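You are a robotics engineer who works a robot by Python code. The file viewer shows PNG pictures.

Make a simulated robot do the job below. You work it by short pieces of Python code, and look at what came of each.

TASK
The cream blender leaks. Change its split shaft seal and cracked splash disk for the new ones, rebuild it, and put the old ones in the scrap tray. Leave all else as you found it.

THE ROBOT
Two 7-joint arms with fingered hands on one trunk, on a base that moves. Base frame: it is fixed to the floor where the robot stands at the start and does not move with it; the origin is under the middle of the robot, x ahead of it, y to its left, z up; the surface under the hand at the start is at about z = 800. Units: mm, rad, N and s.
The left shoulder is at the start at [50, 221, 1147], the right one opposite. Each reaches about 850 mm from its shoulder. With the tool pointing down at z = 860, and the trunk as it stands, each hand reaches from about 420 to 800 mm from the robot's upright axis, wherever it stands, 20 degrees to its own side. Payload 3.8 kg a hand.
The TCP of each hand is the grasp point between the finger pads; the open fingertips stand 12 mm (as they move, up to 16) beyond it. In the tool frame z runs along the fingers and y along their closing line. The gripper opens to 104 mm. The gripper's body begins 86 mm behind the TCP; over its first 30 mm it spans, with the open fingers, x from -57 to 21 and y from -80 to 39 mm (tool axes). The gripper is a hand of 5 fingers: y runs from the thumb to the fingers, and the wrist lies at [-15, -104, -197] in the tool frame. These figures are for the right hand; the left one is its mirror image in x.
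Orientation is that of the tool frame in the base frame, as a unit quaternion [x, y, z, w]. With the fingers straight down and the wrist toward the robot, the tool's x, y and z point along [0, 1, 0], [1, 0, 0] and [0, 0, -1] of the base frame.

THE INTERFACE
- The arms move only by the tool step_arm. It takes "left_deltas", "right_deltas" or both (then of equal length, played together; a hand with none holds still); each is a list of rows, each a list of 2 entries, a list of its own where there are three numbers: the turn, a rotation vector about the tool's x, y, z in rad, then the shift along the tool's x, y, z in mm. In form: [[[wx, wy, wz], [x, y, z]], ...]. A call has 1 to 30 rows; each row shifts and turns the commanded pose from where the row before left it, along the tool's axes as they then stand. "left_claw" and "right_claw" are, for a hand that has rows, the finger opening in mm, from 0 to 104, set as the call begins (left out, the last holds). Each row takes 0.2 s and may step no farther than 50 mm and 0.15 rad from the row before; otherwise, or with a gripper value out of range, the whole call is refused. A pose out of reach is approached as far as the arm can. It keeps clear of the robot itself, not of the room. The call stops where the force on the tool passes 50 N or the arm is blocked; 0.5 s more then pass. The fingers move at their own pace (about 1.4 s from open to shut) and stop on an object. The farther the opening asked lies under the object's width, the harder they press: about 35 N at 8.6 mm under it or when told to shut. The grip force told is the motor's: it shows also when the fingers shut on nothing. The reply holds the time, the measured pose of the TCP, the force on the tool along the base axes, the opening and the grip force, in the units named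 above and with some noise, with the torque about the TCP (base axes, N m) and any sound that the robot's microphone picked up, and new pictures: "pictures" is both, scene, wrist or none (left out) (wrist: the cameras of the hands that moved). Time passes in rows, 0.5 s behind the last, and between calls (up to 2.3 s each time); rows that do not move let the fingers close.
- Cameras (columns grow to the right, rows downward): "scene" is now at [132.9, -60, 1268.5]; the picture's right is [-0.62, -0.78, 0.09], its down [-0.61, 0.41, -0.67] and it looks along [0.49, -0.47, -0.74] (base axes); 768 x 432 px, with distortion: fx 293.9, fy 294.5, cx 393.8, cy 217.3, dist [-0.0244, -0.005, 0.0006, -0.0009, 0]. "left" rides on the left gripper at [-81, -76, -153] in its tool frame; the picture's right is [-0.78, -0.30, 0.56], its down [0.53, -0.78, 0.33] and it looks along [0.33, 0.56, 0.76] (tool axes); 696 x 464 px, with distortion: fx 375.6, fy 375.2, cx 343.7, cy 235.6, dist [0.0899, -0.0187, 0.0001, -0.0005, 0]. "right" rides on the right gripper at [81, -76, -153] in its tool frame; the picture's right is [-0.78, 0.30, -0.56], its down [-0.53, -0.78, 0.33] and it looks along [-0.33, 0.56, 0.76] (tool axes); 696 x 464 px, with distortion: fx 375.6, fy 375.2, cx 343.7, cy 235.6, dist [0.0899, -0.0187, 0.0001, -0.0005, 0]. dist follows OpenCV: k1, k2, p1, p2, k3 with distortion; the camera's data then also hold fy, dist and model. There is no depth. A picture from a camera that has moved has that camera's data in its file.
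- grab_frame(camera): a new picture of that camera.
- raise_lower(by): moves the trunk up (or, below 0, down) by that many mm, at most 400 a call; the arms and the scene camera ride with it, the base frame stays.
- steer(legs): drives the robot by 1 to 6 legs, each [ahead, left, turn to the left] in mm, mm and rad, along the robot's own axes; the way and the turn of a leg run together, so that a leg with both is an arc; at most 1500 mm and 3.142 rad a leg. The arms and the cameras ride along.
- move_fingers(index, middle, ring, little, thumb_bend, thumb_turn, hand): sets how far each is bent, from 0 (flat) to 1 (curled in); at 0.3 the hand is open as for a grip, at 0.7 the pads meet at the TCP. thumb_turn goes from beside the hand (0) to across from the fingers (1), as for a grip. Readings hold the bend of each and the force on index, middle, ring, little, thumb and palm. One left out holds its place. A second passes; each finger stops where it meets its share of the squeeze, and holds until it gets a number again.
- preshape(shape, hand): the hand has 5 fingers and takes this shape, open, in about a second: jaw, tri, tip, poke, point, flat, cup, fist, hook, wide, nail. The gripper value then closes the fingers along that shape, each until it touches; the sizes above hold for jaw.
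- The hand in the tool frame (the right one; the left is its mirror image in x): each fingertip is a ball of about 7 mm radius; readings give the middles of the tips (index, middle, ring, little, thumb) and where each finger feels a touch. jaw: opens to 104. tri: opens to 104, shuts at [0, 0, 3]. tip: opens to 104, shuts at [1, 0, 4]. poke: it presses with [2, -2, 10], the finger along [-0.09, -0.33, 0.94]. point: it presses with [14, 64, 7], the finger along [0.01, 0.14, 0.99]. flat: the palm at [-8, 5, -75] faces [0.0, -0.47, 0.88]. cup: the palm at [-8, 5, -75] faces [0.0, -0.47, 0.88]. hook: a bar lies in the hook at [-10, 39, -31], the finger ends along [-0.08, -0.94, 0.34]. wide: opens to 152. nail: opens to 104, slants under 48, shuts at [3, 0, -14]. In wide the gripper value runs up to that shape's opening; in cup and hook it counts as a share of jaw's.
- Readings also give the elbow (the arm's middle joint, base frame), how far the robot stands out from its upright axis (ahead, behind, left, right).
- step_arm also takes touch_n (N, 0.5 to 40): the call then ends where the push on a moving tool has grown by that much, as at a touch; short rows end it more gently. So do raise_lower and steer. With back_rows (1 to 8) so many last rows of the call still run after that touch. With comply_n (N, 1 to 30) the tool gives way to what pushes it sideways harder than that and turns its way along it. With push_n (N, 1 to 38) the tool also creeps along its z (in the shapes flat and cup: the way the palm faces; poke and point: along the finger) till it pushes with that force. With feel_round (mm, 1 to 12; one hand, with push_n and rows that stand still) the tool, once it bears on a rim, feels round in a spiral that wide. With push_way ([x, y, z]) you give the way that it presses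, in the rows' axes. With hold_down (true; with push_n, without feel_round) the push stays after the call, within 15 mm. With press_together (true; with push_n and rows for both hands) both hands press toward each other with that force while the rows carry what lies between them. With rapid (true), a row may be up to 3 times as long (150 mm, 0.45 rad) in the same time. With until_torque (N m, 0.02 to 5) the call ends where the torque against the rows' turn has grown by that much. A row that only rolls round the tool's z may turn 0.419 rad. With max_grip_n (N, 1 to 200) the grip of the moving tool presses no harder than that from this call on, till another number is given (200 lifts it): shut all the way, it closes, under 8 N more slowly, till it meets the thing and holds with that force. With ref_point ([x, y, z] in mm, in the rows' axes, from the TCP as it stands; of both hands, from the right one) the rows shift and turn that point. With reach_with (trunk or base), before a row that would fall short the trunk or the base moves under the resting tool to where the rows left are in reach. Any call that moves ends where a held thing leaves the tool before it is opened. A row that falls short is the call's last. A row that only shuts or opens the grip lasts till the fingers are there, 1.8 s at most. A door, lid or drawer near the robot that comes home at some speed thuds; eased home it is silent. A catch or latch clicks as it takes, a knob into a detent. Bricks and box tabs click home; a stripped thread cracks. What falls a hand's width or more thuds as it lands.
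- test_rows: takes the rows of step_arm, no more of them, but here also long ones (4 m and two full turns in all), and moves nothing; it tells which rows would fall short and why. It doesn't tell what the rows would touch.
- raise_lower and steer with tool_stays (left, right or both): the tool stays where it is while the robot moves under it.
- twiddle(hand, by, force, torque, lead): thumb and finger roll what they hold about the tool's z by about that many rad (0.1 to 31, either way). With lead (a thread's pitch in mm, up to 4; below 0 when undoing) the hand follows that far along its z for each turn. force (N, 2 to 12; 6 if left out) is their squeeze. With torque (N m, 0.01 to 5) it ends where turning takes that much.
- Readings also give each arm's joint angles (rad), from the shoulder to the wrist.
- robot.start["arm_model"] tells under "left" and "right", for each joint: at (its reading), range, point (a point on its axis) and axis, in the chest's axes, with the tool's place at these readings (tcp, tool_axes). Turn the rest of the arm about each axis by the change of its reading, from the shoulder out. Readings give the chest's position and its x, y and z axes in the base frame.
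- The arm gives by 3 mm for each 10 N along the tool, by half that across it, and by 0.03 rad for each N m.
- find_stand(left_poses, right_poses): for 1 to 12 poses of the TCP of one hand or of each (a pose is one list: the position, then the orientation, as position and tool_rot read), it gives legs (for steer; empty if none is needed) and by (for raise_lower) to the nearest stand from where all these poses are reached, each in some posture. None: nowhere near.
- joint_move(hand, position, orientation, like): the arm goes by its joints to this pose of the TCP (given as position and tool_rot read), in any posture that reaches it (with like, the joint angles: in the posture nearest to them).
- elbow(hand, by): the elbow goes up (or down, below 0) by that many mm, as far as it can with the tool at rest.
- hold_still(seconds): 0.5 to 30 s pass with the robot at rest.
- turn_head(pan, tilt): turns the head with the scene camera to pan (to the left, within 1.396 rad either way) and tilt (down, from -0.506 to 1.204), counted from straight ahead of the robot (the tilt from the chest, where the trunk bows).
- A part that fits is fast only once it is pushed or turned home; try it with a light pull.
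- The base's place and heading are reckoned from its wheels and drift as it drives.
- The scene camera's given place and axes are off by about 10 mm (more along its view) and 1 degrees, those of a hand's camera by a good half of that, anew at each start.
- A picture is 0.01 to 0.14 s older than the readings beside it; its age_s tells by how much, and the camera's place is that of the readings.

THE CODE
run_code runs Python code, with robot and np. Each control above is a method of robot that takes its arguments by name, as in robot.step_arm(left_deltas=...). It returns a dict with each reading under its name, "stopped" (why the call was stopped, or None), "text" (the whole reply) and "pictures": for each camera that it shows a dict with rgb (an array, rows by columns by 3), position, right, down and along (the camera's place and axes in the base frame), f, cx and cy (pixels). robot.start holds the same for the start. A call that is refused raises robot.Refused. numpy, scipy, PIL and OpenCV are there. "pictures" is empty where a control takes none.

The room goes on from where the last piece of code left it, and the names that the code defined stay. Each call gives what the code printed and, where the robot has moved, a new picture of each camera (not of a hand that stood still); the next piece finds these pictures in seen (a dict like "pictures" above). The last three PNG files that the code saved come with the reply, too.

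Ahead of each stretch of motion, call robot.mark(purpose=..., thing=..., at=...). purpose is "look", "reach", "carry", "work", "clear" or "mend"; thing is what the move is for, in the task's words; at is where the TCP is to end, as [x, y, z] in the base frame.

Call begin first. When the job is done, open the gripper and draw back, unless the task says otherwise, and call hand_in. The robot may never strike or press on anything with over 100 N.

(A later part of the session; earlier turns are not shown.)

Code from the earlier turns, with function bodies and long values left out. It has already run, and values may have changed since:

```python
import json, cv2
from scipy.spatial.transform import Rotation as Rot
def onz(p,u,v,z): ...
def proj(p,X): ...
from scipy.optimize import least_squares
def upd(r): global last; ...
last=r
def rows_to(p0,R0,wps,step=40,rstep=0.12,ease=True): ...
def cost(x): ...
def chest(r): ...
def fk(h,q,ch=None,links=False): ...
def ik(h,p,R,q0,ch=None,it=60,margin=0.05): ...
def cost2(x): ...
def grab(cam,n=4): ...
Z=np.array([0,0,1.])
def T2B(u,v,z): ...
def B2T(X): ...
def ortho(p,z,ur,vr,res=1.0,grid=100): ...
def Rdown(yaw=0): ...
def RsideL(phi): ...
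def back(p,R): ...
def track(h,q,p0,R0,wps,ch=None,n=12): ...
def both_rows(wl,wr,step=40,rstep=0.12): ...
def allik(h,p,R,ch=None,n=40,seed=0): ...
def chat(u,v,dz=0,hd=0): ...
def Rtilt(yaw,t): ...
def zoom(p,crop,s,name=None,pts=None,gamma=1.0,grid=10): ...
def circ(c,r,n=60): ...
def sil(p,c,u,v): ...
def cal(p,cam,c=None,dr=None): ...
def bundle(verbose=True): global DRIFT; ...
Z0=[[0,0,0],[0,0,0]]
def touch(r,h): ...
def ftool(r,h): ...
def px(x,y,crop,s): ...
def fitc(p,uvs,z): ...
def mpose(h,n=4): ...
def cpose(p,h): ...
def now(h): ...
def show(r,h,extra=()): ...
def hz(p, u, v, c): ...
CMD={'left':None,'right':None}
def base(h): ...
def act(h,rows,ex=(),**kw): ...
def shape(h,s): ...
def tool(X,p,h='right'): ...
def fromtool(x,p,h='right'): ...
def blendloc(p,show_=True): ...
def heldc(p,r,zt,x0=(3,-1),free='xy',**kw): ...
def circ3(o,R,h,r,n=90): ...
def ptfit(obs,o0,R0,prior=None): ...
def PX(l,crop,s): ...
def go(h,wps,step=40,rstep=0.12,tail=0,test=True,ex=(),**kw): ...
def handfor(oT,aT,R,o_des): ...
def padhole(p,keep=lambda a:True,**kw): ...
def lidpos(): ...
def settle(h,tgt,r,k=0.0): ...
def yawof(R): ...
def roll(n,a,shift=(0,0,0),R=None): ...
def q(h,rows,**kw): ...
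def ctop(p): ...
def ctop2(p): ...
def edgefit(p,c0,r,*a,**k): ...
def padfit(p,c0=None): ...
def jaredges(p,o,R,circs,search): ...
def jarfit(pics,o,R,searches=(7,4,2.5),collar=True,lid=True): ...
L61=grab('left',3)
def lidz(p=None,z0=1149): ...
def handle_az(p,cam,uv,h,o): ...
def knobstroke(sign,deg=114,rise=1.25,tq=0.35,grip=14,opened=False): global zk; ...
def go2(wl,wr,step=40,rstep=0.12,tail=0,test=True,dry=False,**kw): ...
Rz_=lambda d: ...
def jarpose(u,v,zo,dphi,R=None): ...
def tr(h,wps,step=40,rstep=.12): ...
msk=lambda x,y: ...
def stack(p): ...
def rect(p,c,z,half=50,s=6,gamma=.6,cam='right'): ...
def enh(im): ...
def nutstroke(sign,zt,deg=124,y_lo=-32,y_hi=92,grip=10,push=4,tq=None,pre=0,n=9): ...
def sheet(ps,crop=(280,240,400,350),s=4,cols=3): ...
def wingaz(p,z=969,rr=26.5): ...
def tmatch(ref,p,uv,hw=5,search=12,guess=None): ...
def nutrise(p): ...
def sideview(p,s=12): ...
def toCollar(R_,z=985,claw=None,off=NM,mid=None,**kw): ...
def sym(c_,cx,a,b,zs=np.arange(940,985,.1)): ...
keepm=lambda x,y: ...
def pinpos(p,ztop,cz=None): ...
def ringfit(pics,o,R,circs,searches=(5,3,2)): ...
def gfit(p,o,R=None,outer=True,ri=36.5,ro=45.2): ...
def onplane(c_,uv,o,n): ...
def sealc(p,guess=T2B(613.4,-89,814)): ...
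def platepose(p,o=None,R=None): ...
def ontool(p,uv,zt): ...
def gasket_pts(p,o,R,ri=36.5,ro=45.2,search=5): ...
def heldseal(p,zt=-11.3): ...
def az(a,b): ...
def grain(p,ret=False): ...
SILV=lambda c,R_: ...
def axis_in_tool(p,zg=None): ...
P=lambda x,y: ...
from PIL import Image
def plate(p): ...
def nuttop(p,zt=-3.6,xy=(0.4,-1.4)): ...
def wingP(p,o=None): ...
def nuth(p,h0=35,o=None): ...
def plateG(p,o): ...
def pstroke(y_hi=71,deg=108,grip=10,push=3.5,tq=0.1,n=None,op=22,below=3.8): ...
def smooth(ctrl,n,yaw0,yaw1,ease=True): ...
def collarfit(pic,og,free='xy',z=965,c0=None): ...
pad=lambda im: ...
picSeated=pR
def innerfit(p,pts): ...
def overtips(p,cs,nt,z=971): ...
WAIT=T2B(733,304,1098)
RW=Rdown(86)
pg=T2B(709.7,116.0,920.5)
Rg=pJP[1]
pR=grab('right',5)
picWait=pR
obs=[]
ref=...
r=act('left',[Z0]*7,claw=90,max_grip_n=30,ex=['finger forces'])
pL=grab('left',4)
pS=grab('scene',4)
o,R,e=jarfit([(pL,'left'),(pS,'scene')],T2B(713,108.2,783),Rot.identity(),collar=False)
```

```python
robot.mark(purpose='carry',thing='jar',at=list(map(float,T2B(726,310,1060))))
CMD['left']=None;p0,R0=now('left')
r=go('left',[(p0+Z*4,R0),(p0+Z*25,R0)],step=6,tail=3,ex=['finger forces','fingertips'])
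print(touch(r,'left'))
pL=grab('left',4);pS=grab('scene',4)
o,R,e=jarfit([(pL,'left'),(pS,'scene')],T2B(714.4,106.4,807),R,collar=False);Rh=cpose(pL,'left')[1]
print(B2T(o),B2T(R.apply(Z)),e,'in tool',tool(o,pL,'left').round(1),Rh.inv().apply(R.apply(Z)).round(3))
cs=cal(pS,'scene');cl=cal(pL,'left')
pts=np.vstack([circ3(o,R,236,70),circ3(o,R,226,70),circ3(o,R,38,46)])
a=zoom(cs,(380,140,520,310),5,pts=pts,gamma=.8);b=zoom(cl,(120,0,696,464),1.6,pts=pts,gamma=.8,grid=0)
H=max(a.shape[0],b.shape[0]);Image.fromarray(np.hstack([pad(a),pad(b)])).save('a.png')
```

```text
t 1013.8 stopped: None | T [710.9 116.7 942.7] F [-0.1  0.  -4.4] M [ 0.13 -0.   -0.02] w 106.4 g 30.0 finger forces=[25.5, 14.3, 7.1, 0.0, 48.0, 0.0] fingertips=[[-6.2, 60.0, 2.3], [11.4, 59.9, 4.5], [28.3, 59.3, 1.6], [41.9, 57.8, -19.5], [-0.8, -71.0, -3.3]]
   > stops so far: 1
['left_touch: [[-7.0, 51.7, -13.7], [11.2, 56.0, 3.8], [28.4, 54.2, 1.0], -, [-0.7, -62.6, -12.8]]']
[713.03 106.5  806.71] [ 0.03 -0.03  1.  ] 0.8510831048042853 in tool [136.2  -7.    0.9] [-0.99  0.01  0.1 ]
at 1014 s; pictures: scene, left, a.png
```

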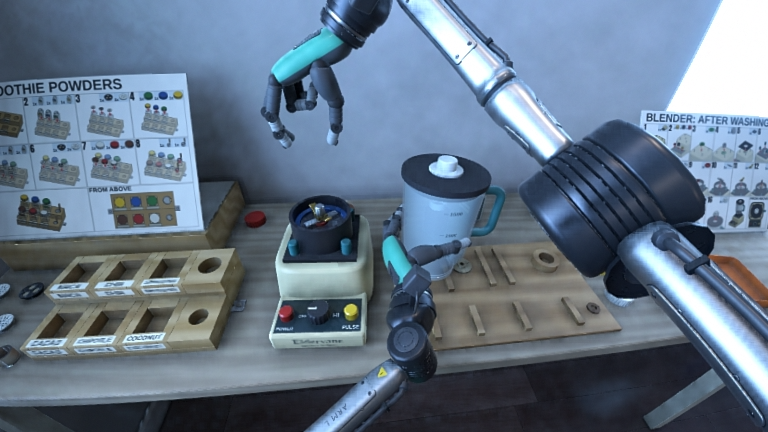

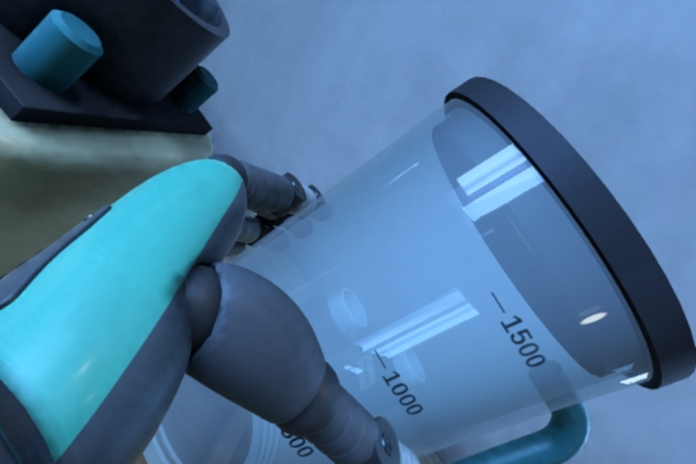

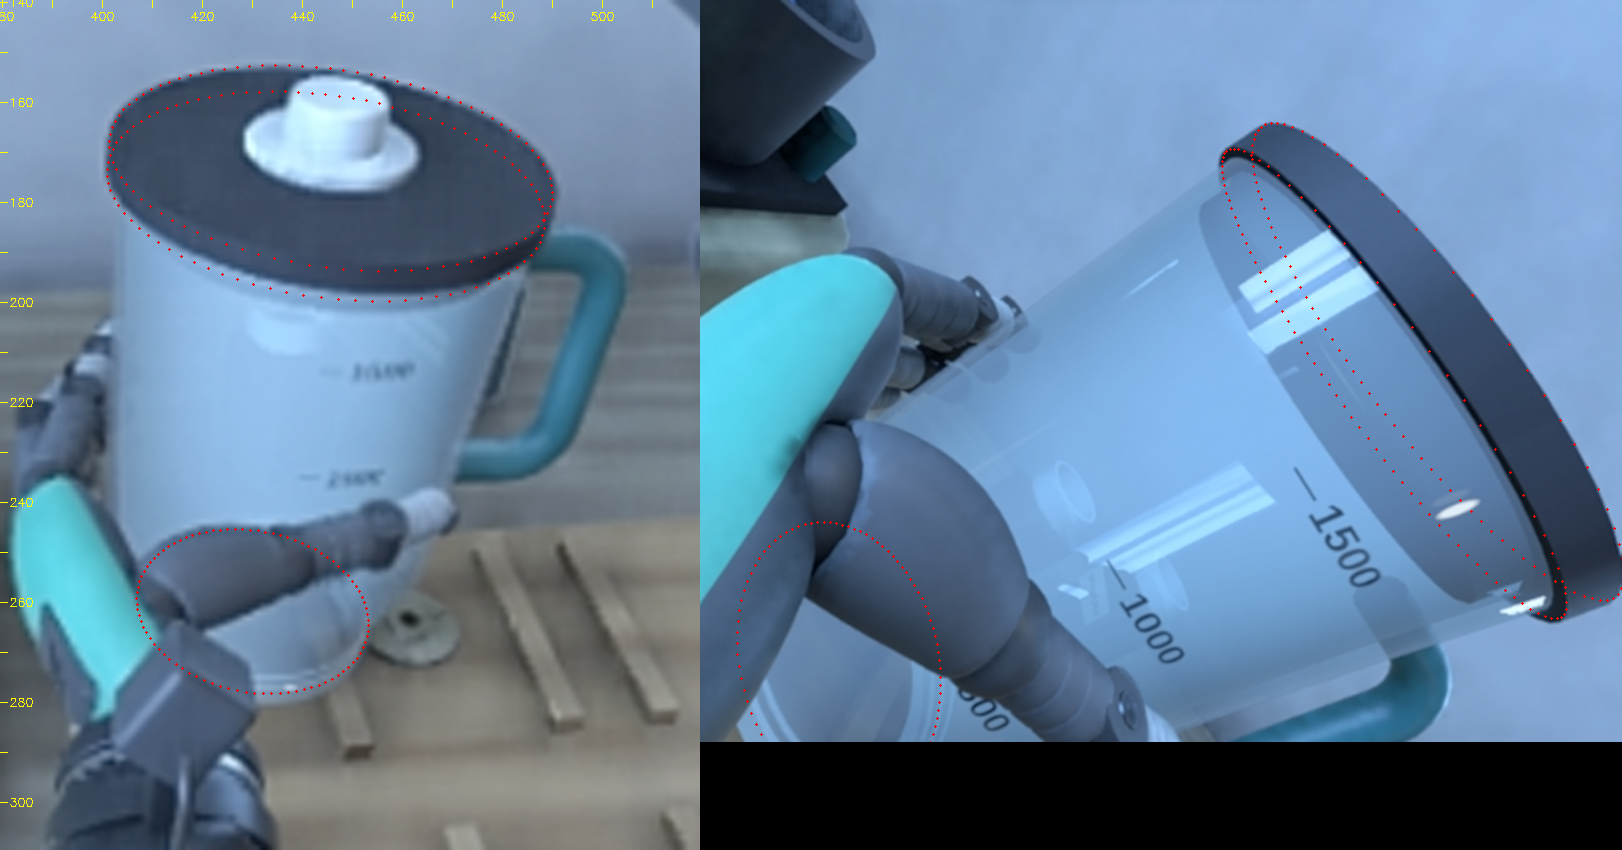

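```python
def jarintool(pL,oT0,aT0):
    t_,Rh=cpose(pL,'left');o=t_+Rh.apply(oT0);a=Rh.apply(aT0);rv=np.cross(Z,a);R=Rot.from_rotvec(rv)
    cl=cal(pL,'left');obs=jaredges(cl,o,R,[(236,70,'near'),(226,70,'near')],5)
    return np.concatenate([np.array(x[3]) for x in obs]) if obs else None
def lidshift(p0,p1):
    g=lambda p:cv2.cvtColor(p['rgb'],cv2.COLOR_RGB2GRAY).astype(np.float32)
    out=[]
    for (x0,y0,x1,y1) in ((430,60,520,130),(600,330,690,410),(480,280,560,380)):
        a=g(p0)[y0+10:y1-10,x0+10:x1-10];b=g(p1)[y0:y1,x0:x1];m=cv2.matchTemplate(b,a,cv2.TM_CCOEFF_NORMED);j,i=np.unravel_index(m.argmax(),m.shape)
        f=lambda l,c,r_:0.5*(l-r_)/(l-2*c+r_)
        dx=f(*m[j,i-1:i+2]) if 0<i<m.shape[1]-1 else 0;dy=f(*m[j-1:j+2,i]) if 0<j<m.shape[0]-1 else 0
        out.append((round(float(i+dx-10),2),round(float(j+dy-10),2)))
    return out
pLa=pL
r=upd(robot.hold_still(seconds=1.5));show(r,'left',['finger forces']);pLb=grab('left',4);print(lidshift(pLa,pLb))
```

```text
t 1015.3 stopped: None | T [711.  116.8 942.5] F [-0.4 -0.2 -4.6] M [0.13 0.03 0.02] w 106.4 g 30.1 finger forces=[25.6, 13.8, 7.0, 0.0, 48.0, 0.0]
   > stops so far: 1
[(0.98, 0.67), (0.28, 1.19), (0.38, 0.89)]
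at 1015 s; pictures: scene
```

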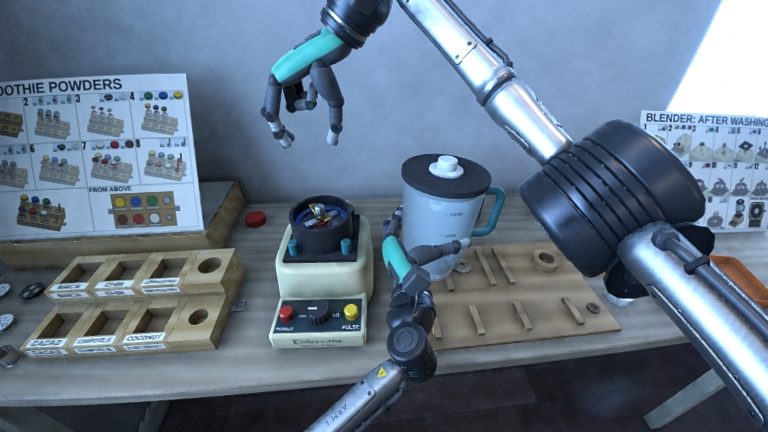

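```python
r=upd(robot.raise_lower(by=160));CMD['left']=None;CMD['right']=None;show(r,'left',['finger forces']);show(r,'right')
pLc=grab('left',4);pS=grab('scene',4);print(lidshift(pLb,pLc))
o,R,e=jarfit([(pLc,'left'),(pS,'scene')],o+Z*160,R,collar=False);Rh=cpose(pLc,'left')[1]
oT=tool(o,pLc,'left');aT=Rh.inv().apply(R.apply(Z))
print(B2T(o),B2T(R.apply(Z)),e,'in tool',oT.round(1),aT.round(3))
cs=cal(pS,'scene');cl=cal(pLc,'left')
pts=np.vstack([circ3(o,R,236,70),circ3(o,R,226,70),circ3(o,R,38,46)])
a=zoom(cs,(380,140,520,310),5,pts=pts,gamma=.8);b=zoom(cl,(120,0,696,464),1.6,pts=pts,gamma=.8,grid=0)
H=max(a.shape[0],b.shape[0]);Image.fromarray(np.hstack([pad(a),pad(b)])).save('a.png')
```

```text
t 1017.8 stopped: None | T [ 712.6  115.8 1103. ] F [-0.  -0.7 -4.5] M [0.12 0.01 0.02] w 106.4 g 29.6 finger forces=[25.4, 14.1, 6.9, 0.0, 47.8, 0.1]
   > stops so far: 1
t 1017.8 stopped: None | T [ 727.7  304.9 1269. ] F [-0.6  0.1 -1. ] M [0.   0.02 0.  ] w 47.5 g 0.2 
   > stops so far: 1
[(0.41, 0.23), (0.24, 0.47), (0.22, 0.19)]
[708.2  109.22 965.4 ] [ 0.05 -0.05  1.  ] 0.7379750248155021 in tool [137.4  -8.5  -6.1] [-0.99  0.01  0.13]
at 1018 s; pictures: scene, right, left, a.png
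```

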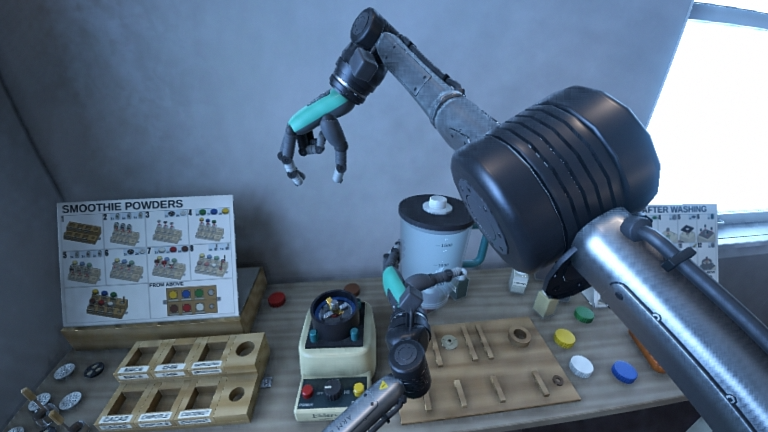

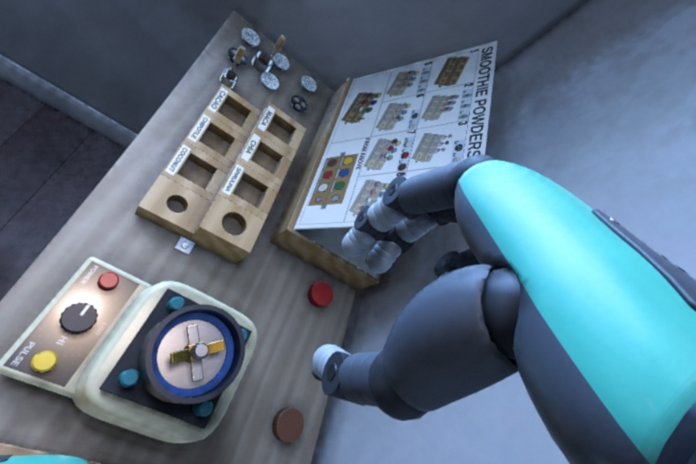

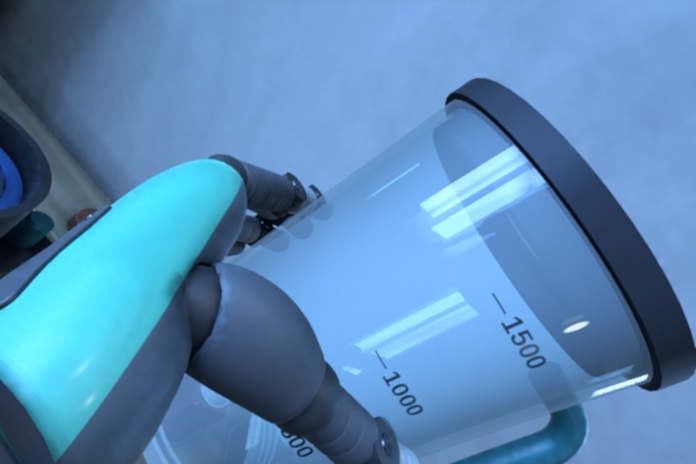

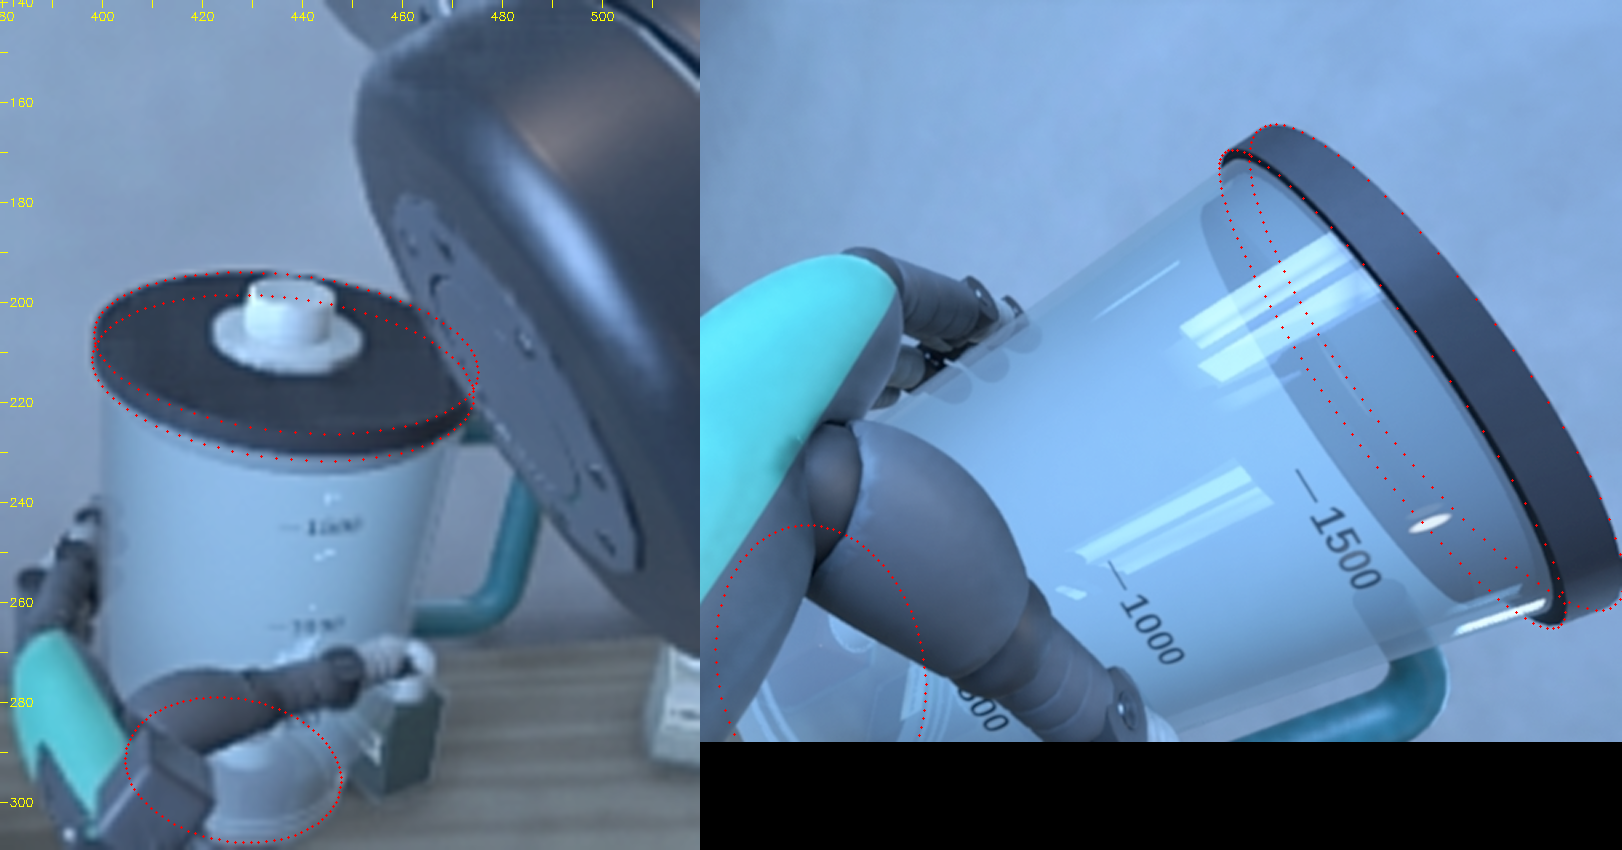

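```python
oT=np.array([136.2,-7.,0.7]);aT=np.array([-0.994,0.01,0.103]);aT/=np.linalg.norm(aT)
print(B2T(last['right_elbow']))
W=[jarpose(716,135,964,20),jarpose(724,205,961,12),jarpose(731,275,958,3),jarpose(733.3,300,955,0),jarpose(733.5,305,952,0)]
for w in W: print(B2T(w[0]).round(1))
tr('left',W,step=20,rstep=.08)
r=go('left',W,step=20,rstep=.08,tail=2,ex=['finger forces'])
pL=grab('left',4);pS=grab('scene',4);pR=grab('right',4);print(lidshift(pLc,pL))
Image.fromarray(np.hstack([zoom(cal(pS,'scene'),(280,180,400,360),5,gamma=.8),cv2.resize(zoom(cal(pL,'left'),(0,64,400,464),2.25,gamma=.7),(900,900))])).save('a.png')
```

```text
[ 422.46  119.32 1376.9 ]
[ 710.2  149.7 1099.5]
[ 720.3  220.3 1096.5]
[ 729.8  290.7 1093.5]
[ 732.9  315.8 1090.5]
[ 733.1  320.8 1087.5]
13 every row is in reach
t 1021.0 stopped: None | T [ 730.3  320.9 1088.9] F [-1.3  0.9 -5.1] M [ 0.09  0.01 -0.01] w 106.4 g 29.9 finger forces=[24.2, 13.9, 7.0, 0.1, 46.7, 0.1]
   > stops so far: 1
[(1.85, 2.97), (-2.27, 2.0), (0.91, 1.25)]
at 1021 s; pictures: scene, left, a.png
```

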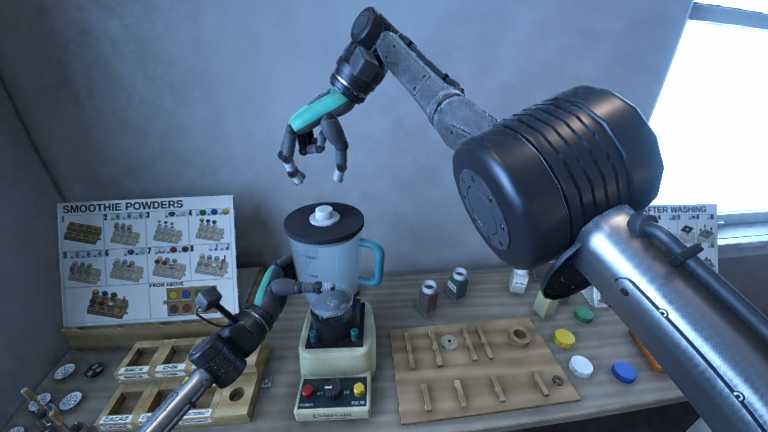

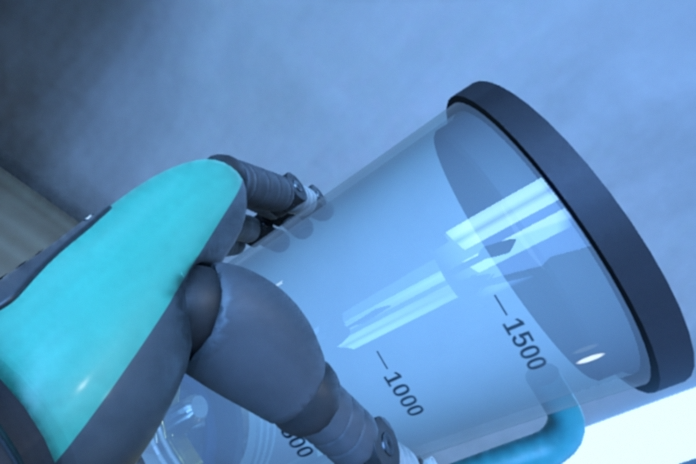

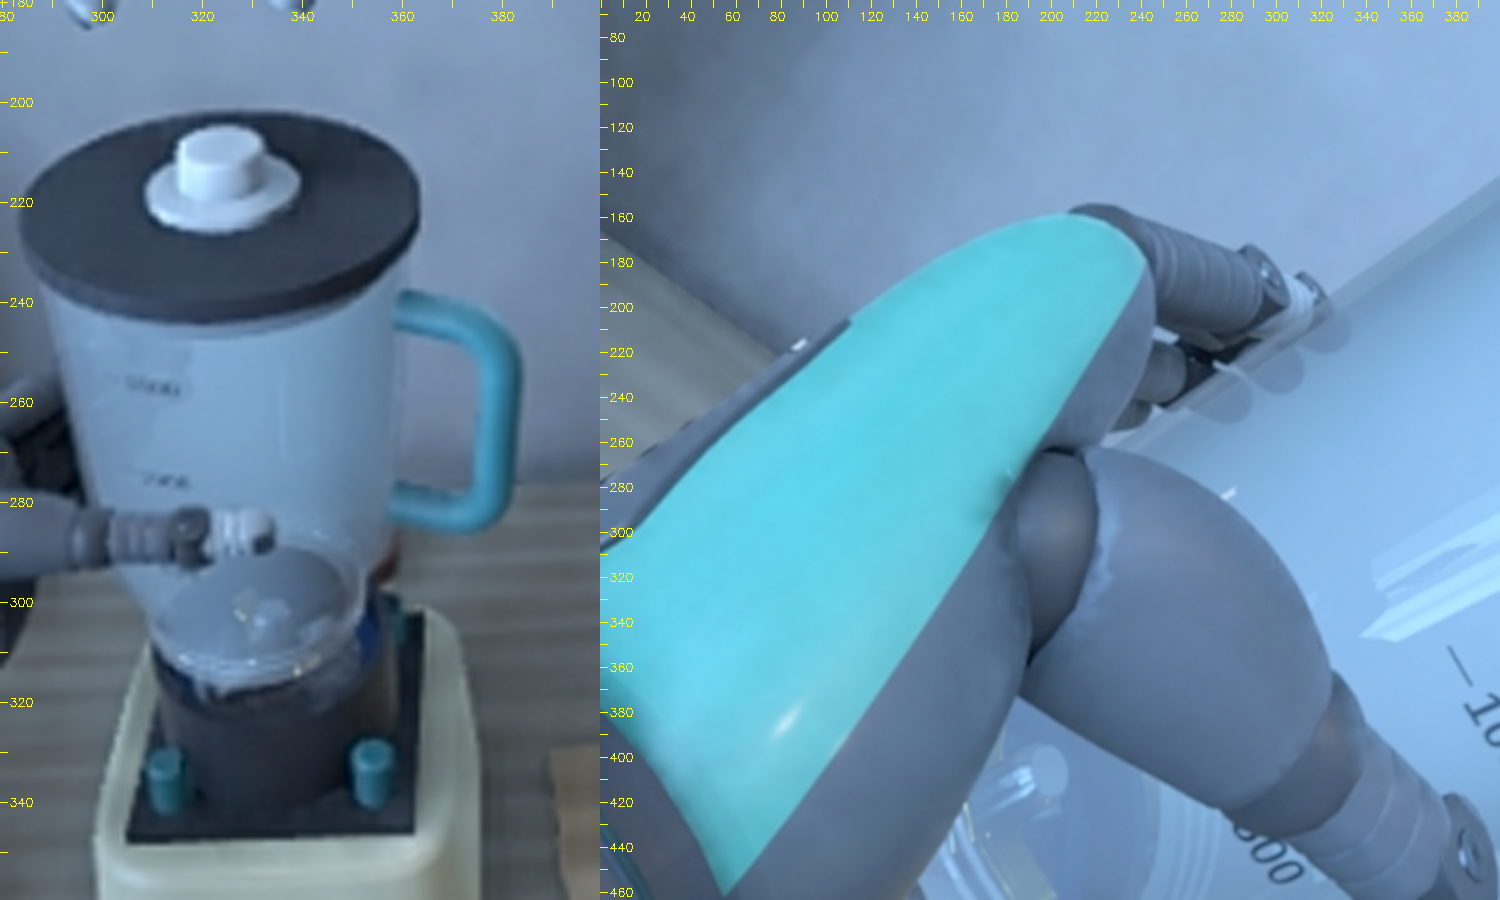

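```python
t_,Rh=cpose(pL,'left');o0=t_+Rh.apply(oT);a=Rh.apply(aT);R0=Rot.from_rotvec(np.cross(Z,a));print('pred',B2T(o0),B2T(a))
o,R,e=jarfit([(pL,'left'),(pS,'scene')],o0,R0,collar=False);print(B2T(o),B2T(R.apply(Z)),e)
cs=cal(pS,'scene');cl=cal(pL,'left');cr_=cal(pR,'right')
pts=np.vstack([circ3(o,R,236,70),circ3(o,R,226,70),circ3(o,R,38,46),circ(T2B(734.5,306,965),52),circ(T2B(734.5,306,912),52)])
a=zoom(cs,(295,275,375,350),11,pts=pts,gamma=.7);b=zoom(cl,(130,360,290,464),5.5,pts=pts,gamma=.9)
H=max(a.shape[0],b.shape[0]);Image.fromarray(np.hstack([pad(a),pad(b)])).save('a.png')
zoom(cr_,(100,130,480,464),2.8,'b.png',pts=pts,gamma=.7);
```

```text
pred [731.25 304.57 953.5 ] [-0.  0.  1.]
[729.7  309.64 951.98] [-0.   -0.03  1.  ] 0.7406190144688566
at 1021 s; pictures: a.png, b.png
```

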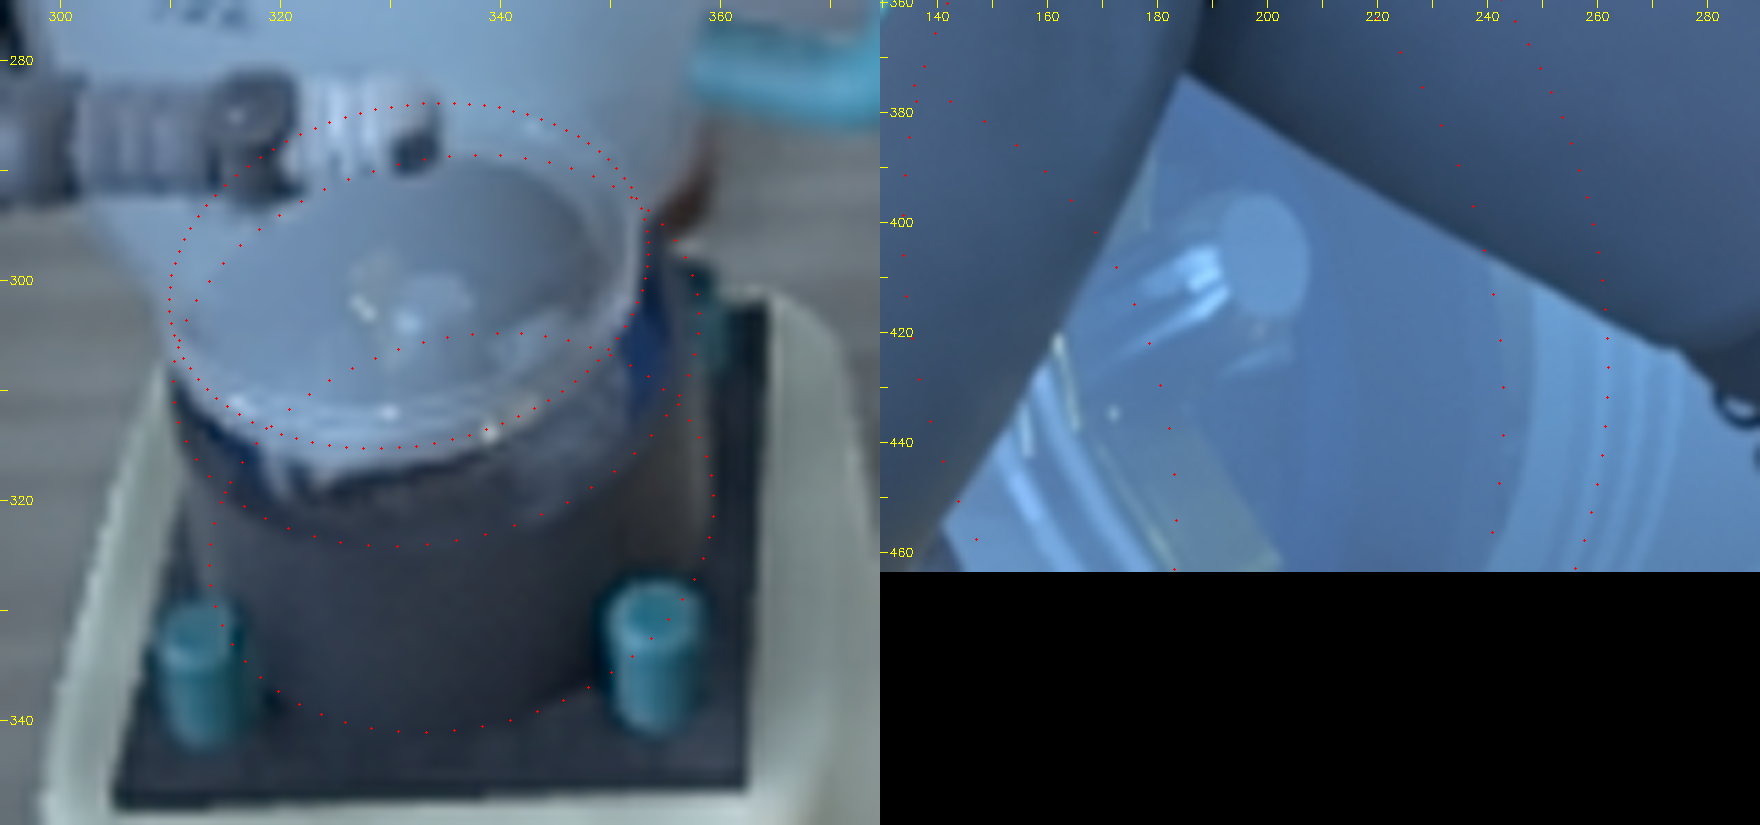

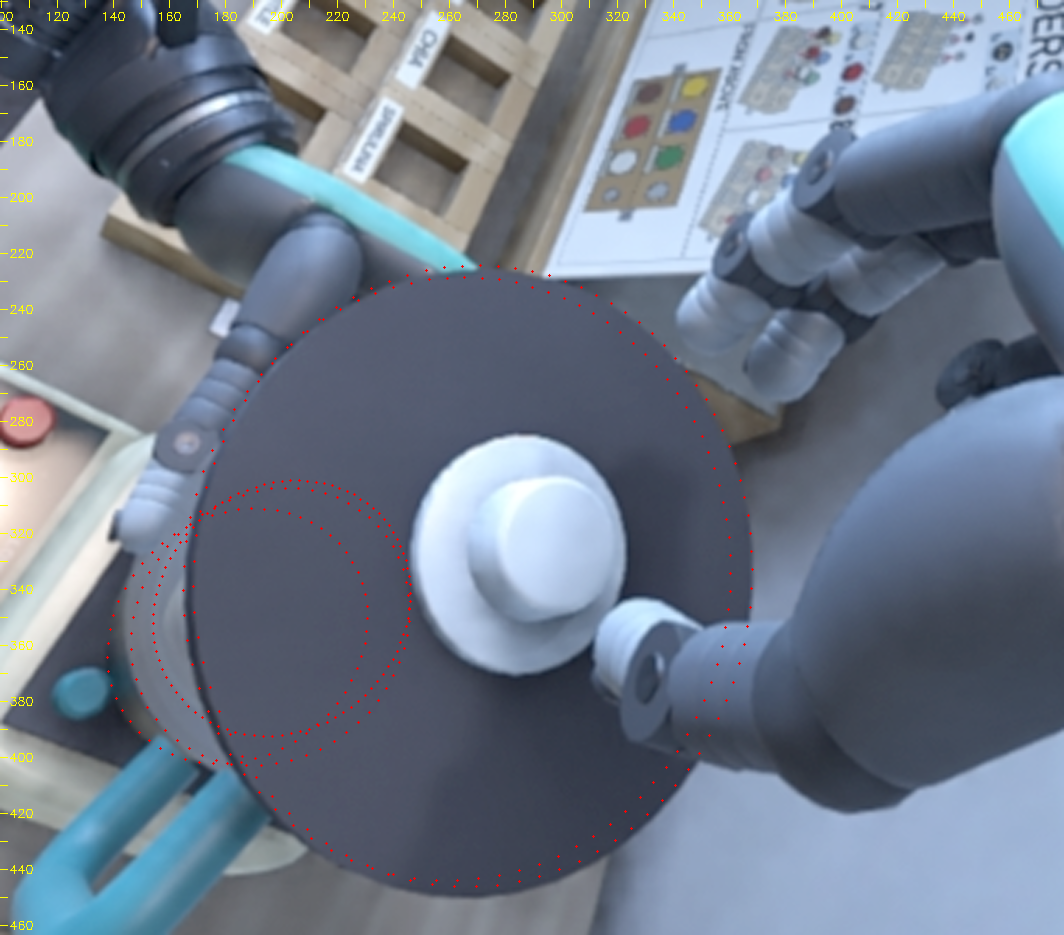

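```python
def allpics(x,name,out,d=0):
    if isinstance(x,dict) and 'rgb' in x and 'position' in x: out.append((name,x))
    elif isinstance(x,(list,tuple)) and d<2 and len(x)<60:
        for i,y in enumerate(x): allpics(y,f'{name}[{i}]',out,d+1)
    elif isinstance(x,dict) and d<2:
        for k,y in x.items(): allpics(y,f'{name}[{k!r}]',out,d+1)
out=[]
for k,v in list(globals().items()):
    if not k.startswith('_') and k!='out': allpics(v,k,out)
for n,p_ in out:
    P_=B2T(p_['position'])
    if P_[1]>350 and p_['rgb'].shape[1]==696: print(n,P_.round(),B2T(p_['along']).round(2))
pL=grab('left',10)
im=pL['rgb'][330:464,120:330].astype(float);lo,hi=np.percentile(im,[8,99.5],axis=(0,1));im=np.clip((im-lo)/(hi-lo),0,1)
q_=dict(pL);q_['rgb']=pL['rgb'].copy();q_['rgb'][330:464,120:330]=(255*im).astype(np.uint8)
zoom(q_,(120,330,330,464),7,'a.png',gamma=1.0);
```

```text
seen['left'] [ 597.  440. 1152.] [ 0.82 -0.52 -0.24]
pL [ 597.  440. 1152.] [ 0.82 -0.52 -0.24]
L3 [ 215.  463. 1126.] [ 0.93 -0.13 -0.34]
cl3 [ 216.  462. 1121.] [ 0.94 -0.13 -0.32]
L4 [ 526.  591. 1127.] [ 0.8  -0.5  -0.34]
cl4 [ 526.  589. 1122.] [ 0.8  -0.5  -0.32]
L5 [ 583.  485. 1122.] [ 0.8  -0.5  -0.34]
L9 [ 605.  421. 1195.] [ 0.8  -0.5  -0.33]
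L10 [ 448.  705. 1186.] [ 0.8  -0.5  -0.33]
R12 [ 642.  374. 1108.] [ 0.6  -0.23 -0.76]
R13 [ 643.  373. 1087.] [ 0.61 -0.23 -0.76]
R14 [ 641.  372. 1085.] [ 0.61 -0.23 -0.76]
R16 [ 642.  371. 1087.] [ 0.61 -0.23 -0.76]
R27 [ 665.  394. 1115.] [ 0.53 -0.38 -0.76]
R28 [ 663.  390. 1065.] [ 0.53 -0.38 -0.76]
R29 [ 664.  390. 1057.] [ 0.53 -0.37 -0.76]
R30 [ 662.  390. 1057.] [ 0.53 -0.37 -0.76]
R31 [ 663.  391. 1079.] [ 0.53 -0.37 -0.76]
R32 [ 663.  388. 1103.] [ 0.53 -0.37 -0.76]
R39 [ 661.  388. 1077.] [ 0.53 -0.37 -0.76]
R40 [ 665.  385. 1074.] [ 0.53 -0.37 -0.76]
R41 [ 664.  386. 1058.] [ 0.53 -0.37 -0.76]
R42 [ 663.  387. 1073.] [ 0.53 -0.37 -0.76]
L44 [ 448.  706. 1186.] [ 0.8  -0.5  -0.34]
cl [ 596.  439. 1148.] [ 0.82 -0.52 -0.23]
obsJ[0][0] [ 593.  438. 1136.] [ 0.82 -0.53 -0.19]
obsJ[1][0] [ 593.  438. 1136.] [ 0.82 -0.53 -0.19]
L45 [ 594.  439. 1140.] [ 0.82 -0.53 -0.21]
cl0_ [ 581.  484. 1118.] [ 0.8  -0.5  -0.32]
obs0[4][0] [ 581.  484. 1118.] [ 0.8  -0.5  -0.32]
obs0[5][0] [ 581.  484. 1118.] [ 0.8  -0.5  -0.32]
L47 [ 594.  446. 1098.] [ 0.82 -0.54 -0.18]
L49 [ 602.  423. 1125.] [ 0.8  -0.5  -0.34]
L50 [ 441.  718. 1159.] [ 0.82 -0.54 -0.19]
L51 [ 441.  718. 1159.] [ 0.82 -0.54 -0.19]
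R54 [ 745.  414. 1090.] [ 0.1  -0.64 -0.76]
R55 [ 745.  415. 1090.] [ 0.1  -0.64 -0.76]
R56 [ 639.  374. 1086.] [ 0.61 -0.21 -0.76]
R57 [ 637.  372. 1086.] [ 0.61 -0.21 -0.76]
R58 [ 641.  369. 1084.] [ 0.61 -0.22 -0.76]
R59 [ 674.  397. 1087.] [ 0.48 -0.44 -0.76]
L60 [ 441.  718. 1159.] [ 0.82 -0.54 -0.19]
L61 [ 598.  440. 1135.] [ 0.82 -0.54 -0.2 ]
L64 [ 548.  556. 1135.] [ 0.8  -0.49 -0.33]
R65 [ 702.  415. 1342.] [ 0.34 -0.55 -0.76]
L66 [ 549.  556. 1134.] [ 0.8  -0.49 -0.33]
L67 [ 547.  556. 1136.] [ 0.8  -0.49 -0.33]
L68 [ 549.  557. 1134.] [ 0.8  -0.5  -0.33]
L69 [ 549.  557. 1134.] [ 0.8  -0.5  -0.33]
c12 [ 640.  375. 1107.] [ 0.59 -0.24 -0.77]
a1 [ 669.  396. 1125.] [ 0.5  -0.41 -0.76]
b1 [ 677.  393. 1130.] [ 0.49 -0.42 -0.76]
picSeated [ 676.  397. 1160.] [ 0.49 -0.43 -0.76]
obs[0][0] [ 675.  399. 1160.] [ 0.47 -0.42 -0.77]
at 1021 s; pictures: a.png
```

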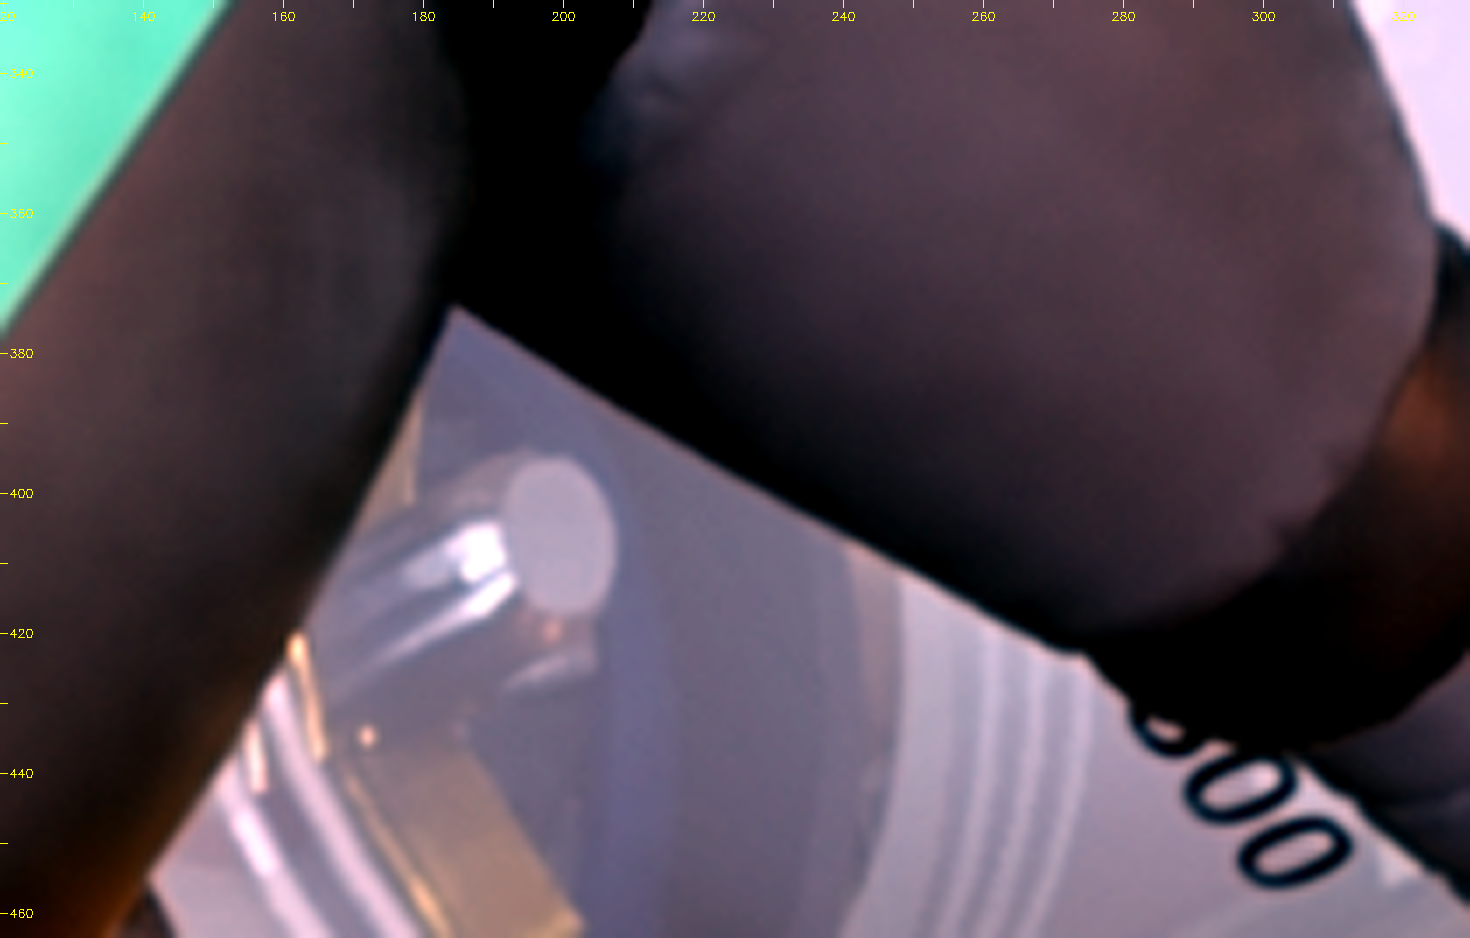

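```python
def enh(p,crop=(120,330,330,464),s=3.5):
    im=p['rgb'][crop[1]:crop[3],crop[0]:crop[2]].astype(float);lo,hi=np.percentile(im,[8,99.5],axis=(0,1));im=np.clip((im-lo)/(hi-lo),0,1)
    q_=dict(p);q_['rgb']=p['rgb'].copy();q_['rgb'][crop[1]:crop[3],crop[0]:crop[2]]=(255*im).astype(np.uint8);return q_
ims=[]
for n in ['L61','L45','L47','L49']:
    p_=globals()[n];t,Rr=cpose(p_,'left');print(n,B2T(t).round(1),p_.get('ep'));ims.append(zoom(enh(p_),(120,330,330,464),3.5))
Image.fromarray(np.vstack([np.hstack(ims[:2]),np.hstack(ims[2:])])).save('a.png')
Image.fromarray(np.hstack([L61['rgb'],pL['rgb']])).save('b.png')
```

```text
L61 [ 730.9  315.8 1080.4] None
L45 [ 726.9  316.3 1083.8] None
L47 [ 727.1  321.  1046.9] None
L49 [ 730.7  310.3 1042.9] None
at 1021 s; pictures: a.png, b.png
```

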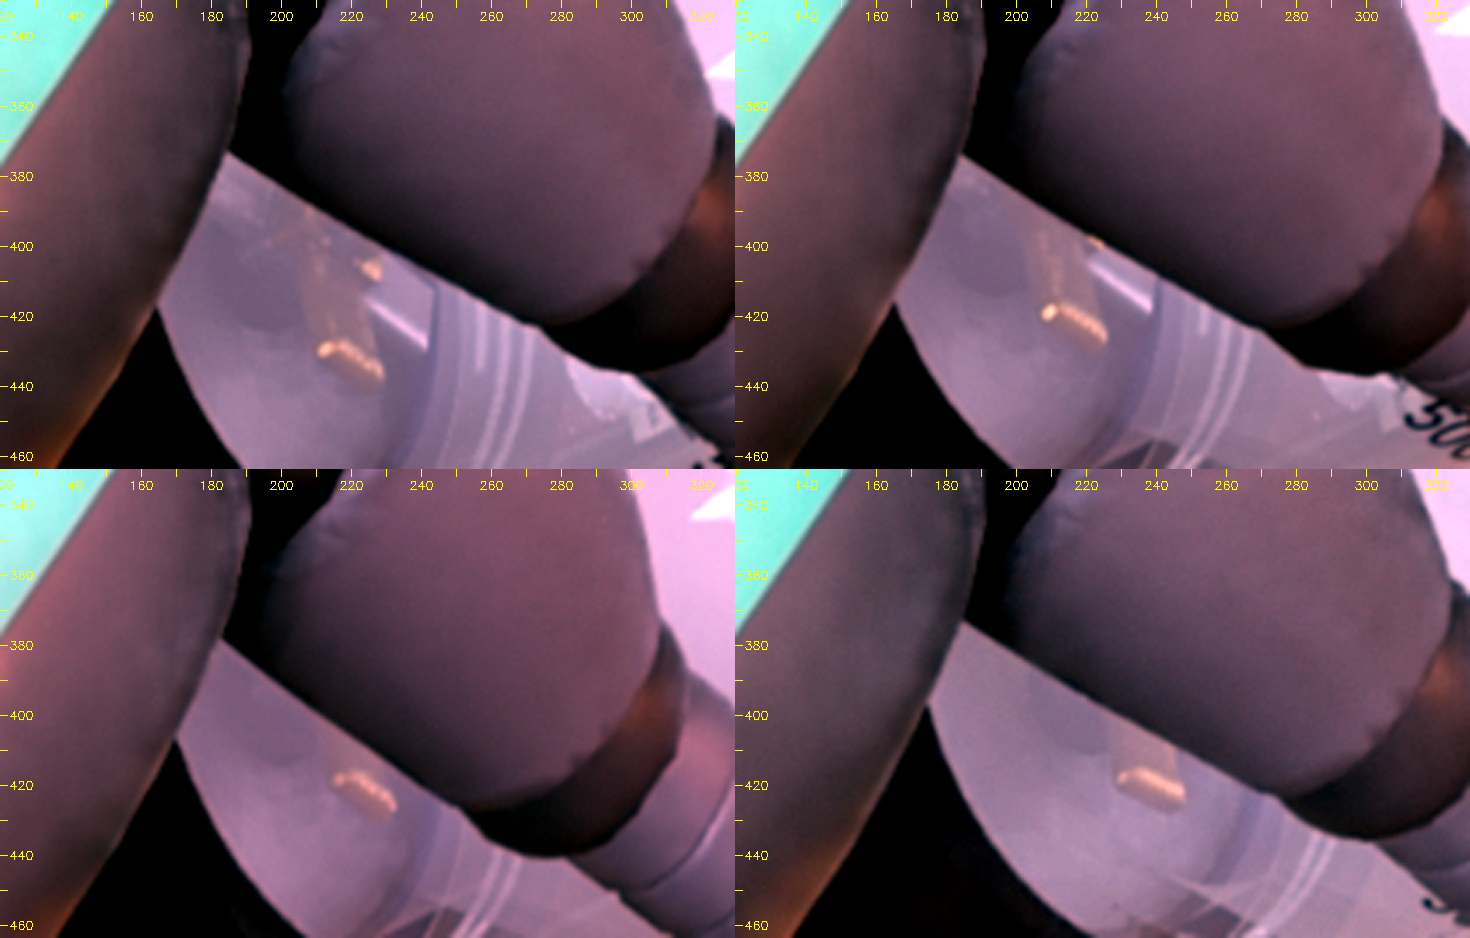

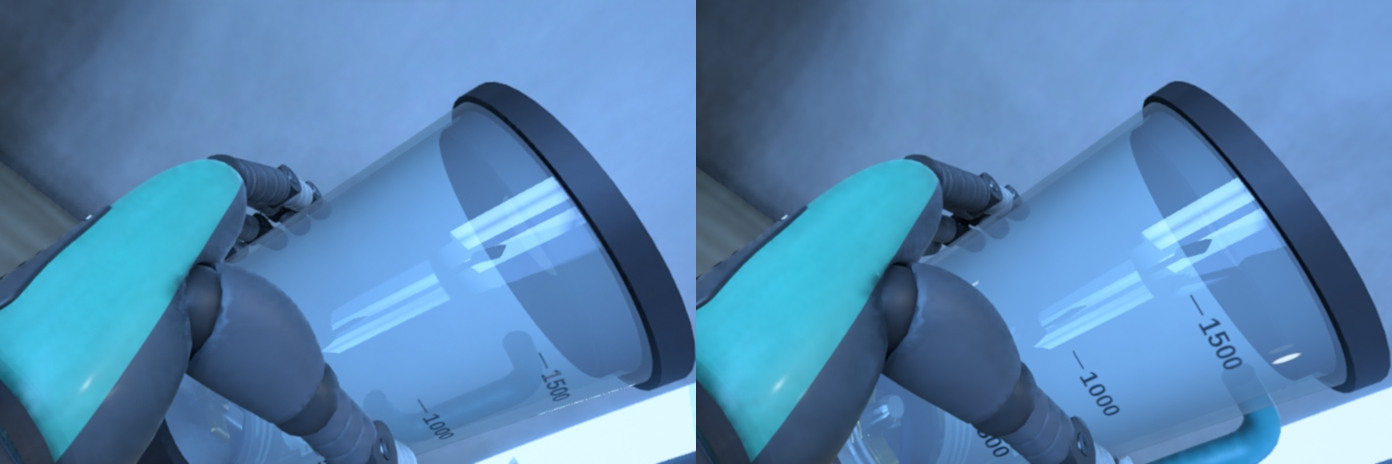

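```python
f35=lambda L:[px(x,y,(120,330),3.5) for x,y in L];f7=lambda L:[px(x,y,(120,330),7) for x,y in L]
c61=cal(L61,'left');cl=cal(pL,'left');cs=cal(pS,'scene');cr_=cal(pR,'right')
t61,R61=cpose(L61,'left');o61=t61+R61.apply([139.97,-4.68,-1.88]);Rj61=Rot.from_rotvec(np.cross(Z,R61.apply([-1,.01,.07])))
for s in (9,5,3):
    ob61=jaredges(c61,o61,Rj61,[(236,70,'near'),(226,70,'near')],s)+[(c61,53,46.1,f35([(160,310),(175,350),(195,395),(218,435),(240,465)]))]
    o61,Rj61,e=ptfit(ob61,o61,Rj61)
print('61',B2T(o61),B2T(Rj61.apply(Z)),e,tool(o61,L61,'left'))
rg61=[f35([(483,310),(480,365)]),f35([(507,320),(503,380),(495,430),(488,462)]),f35([(530,330),(526,380),(518,430),(510,462)])]
rgN=[f7([(992,620),(990,720),(975,820),(945,920)]),f7([(1038,640),(1035,730),(1018,830),(985,925),(228,790),(265,860),(320,935)]),f7([(1085,670),(1080,750),(1060,840),(1030,920),(272,690),(305,760),(350,840),(410,925)])]
obN=jaredges(cl,o,R,[(236,70,'near'),(226,70,'near')],4)+jaredges(cs,o,R,[(236,70,'far'),(226,70,'near')],2.5)
def cres(p,o,R,h,r,uv):
    c=proj(p,circ3(o,R,h,r,720));uv=np.array(uv,float);d=np.linalg.norm(c[None]-uv[:,None],axis=2);j=d.argmin(1)
    t=c[(j+1)%720]-c[j-1];nr=np.c_[t[:,1],-t[:,0]];nr/=np.linalg.norm(nr,axis=1)[:,None];return ((uv-c[j])*nr).sum(1)
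un=lambda x,o0,R0:(o0+x[:3],Rot.from_rotvec([x[3]/100,x[4]/100,0])*R0)
def F(x):
    oa,Ra=un(x[:5],o,R);ob,Rb=un(x[5:10],o61,Rj61);r_,h1,dh=x[10:];res=[]
    for p_,h,rr,uv in obN: res+=list(cres(p_,oa,Ra,h,rr,uv)*(.5 if p_ is cs else 1))
    for p_,h,rr,uv in ob61: res+=list(cres(p_,ob,Rb,h,rr,uv)*(2 if h==53 else 1))
    for i in range(3): res+=list(2*cres(cl,oa,Ra,h1+i*dh,r_,rgN[i]))+list(2*cres(c61,ob,Rb,h1+i*dh,r_,rg61[i]))
    return np.r_[res,x[:10]/30]
s=least_squares(F,np.r_[np.zeros(10),44,42,4.5],loss='soft_l1');oa,Ra=un(s.x[:5],o,R)
print(s.x.round(2),np.abs(s.fun).mean());print('now',B2T(oa).round(1),B2T(Ra.apply(Z)).round(3),'neck',B2T(oa+Ra.apply(Z)*38).round(1),'lid',B2T(oa+Ra.apply(Z)*236).round(1))
print('nut top',B2T(onz(cl,199,406.3,979)).round(1))
c,rr,e,n=edgefit(cr_,oa+Ra.apply(Z)*236,70,'xyz',search=7,n=160,mask=lambda x,y:(x>310 and 340<y<410) or x<230);print('lid by right cam',B2T(c).round(1),e,n)
```

```text
61 [732.92 301.11 943.51] [-0. -0.  1.] 0.8732694083628963 [137.38  -4.09  -8.37]
[ 0.8   0.05  0.01 -0.31 -0.71 -2.44 -0.83  0.03 -0.22  1.4  45.29 38.1   5.28] 0.6512769557036622
now [730.4 310.  952. ] [-0.01 -0.03  1.  ] neck [730.1 309.  990. ] lid [ 728.3  303.8 1187.9]
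nut top [733.8 305.7 979. ]
lid by right cam [ 727.4  301.6 1192.2] 0.3836603429654192 49
at 1021 s; pictures: none, as the robot has not moved
```

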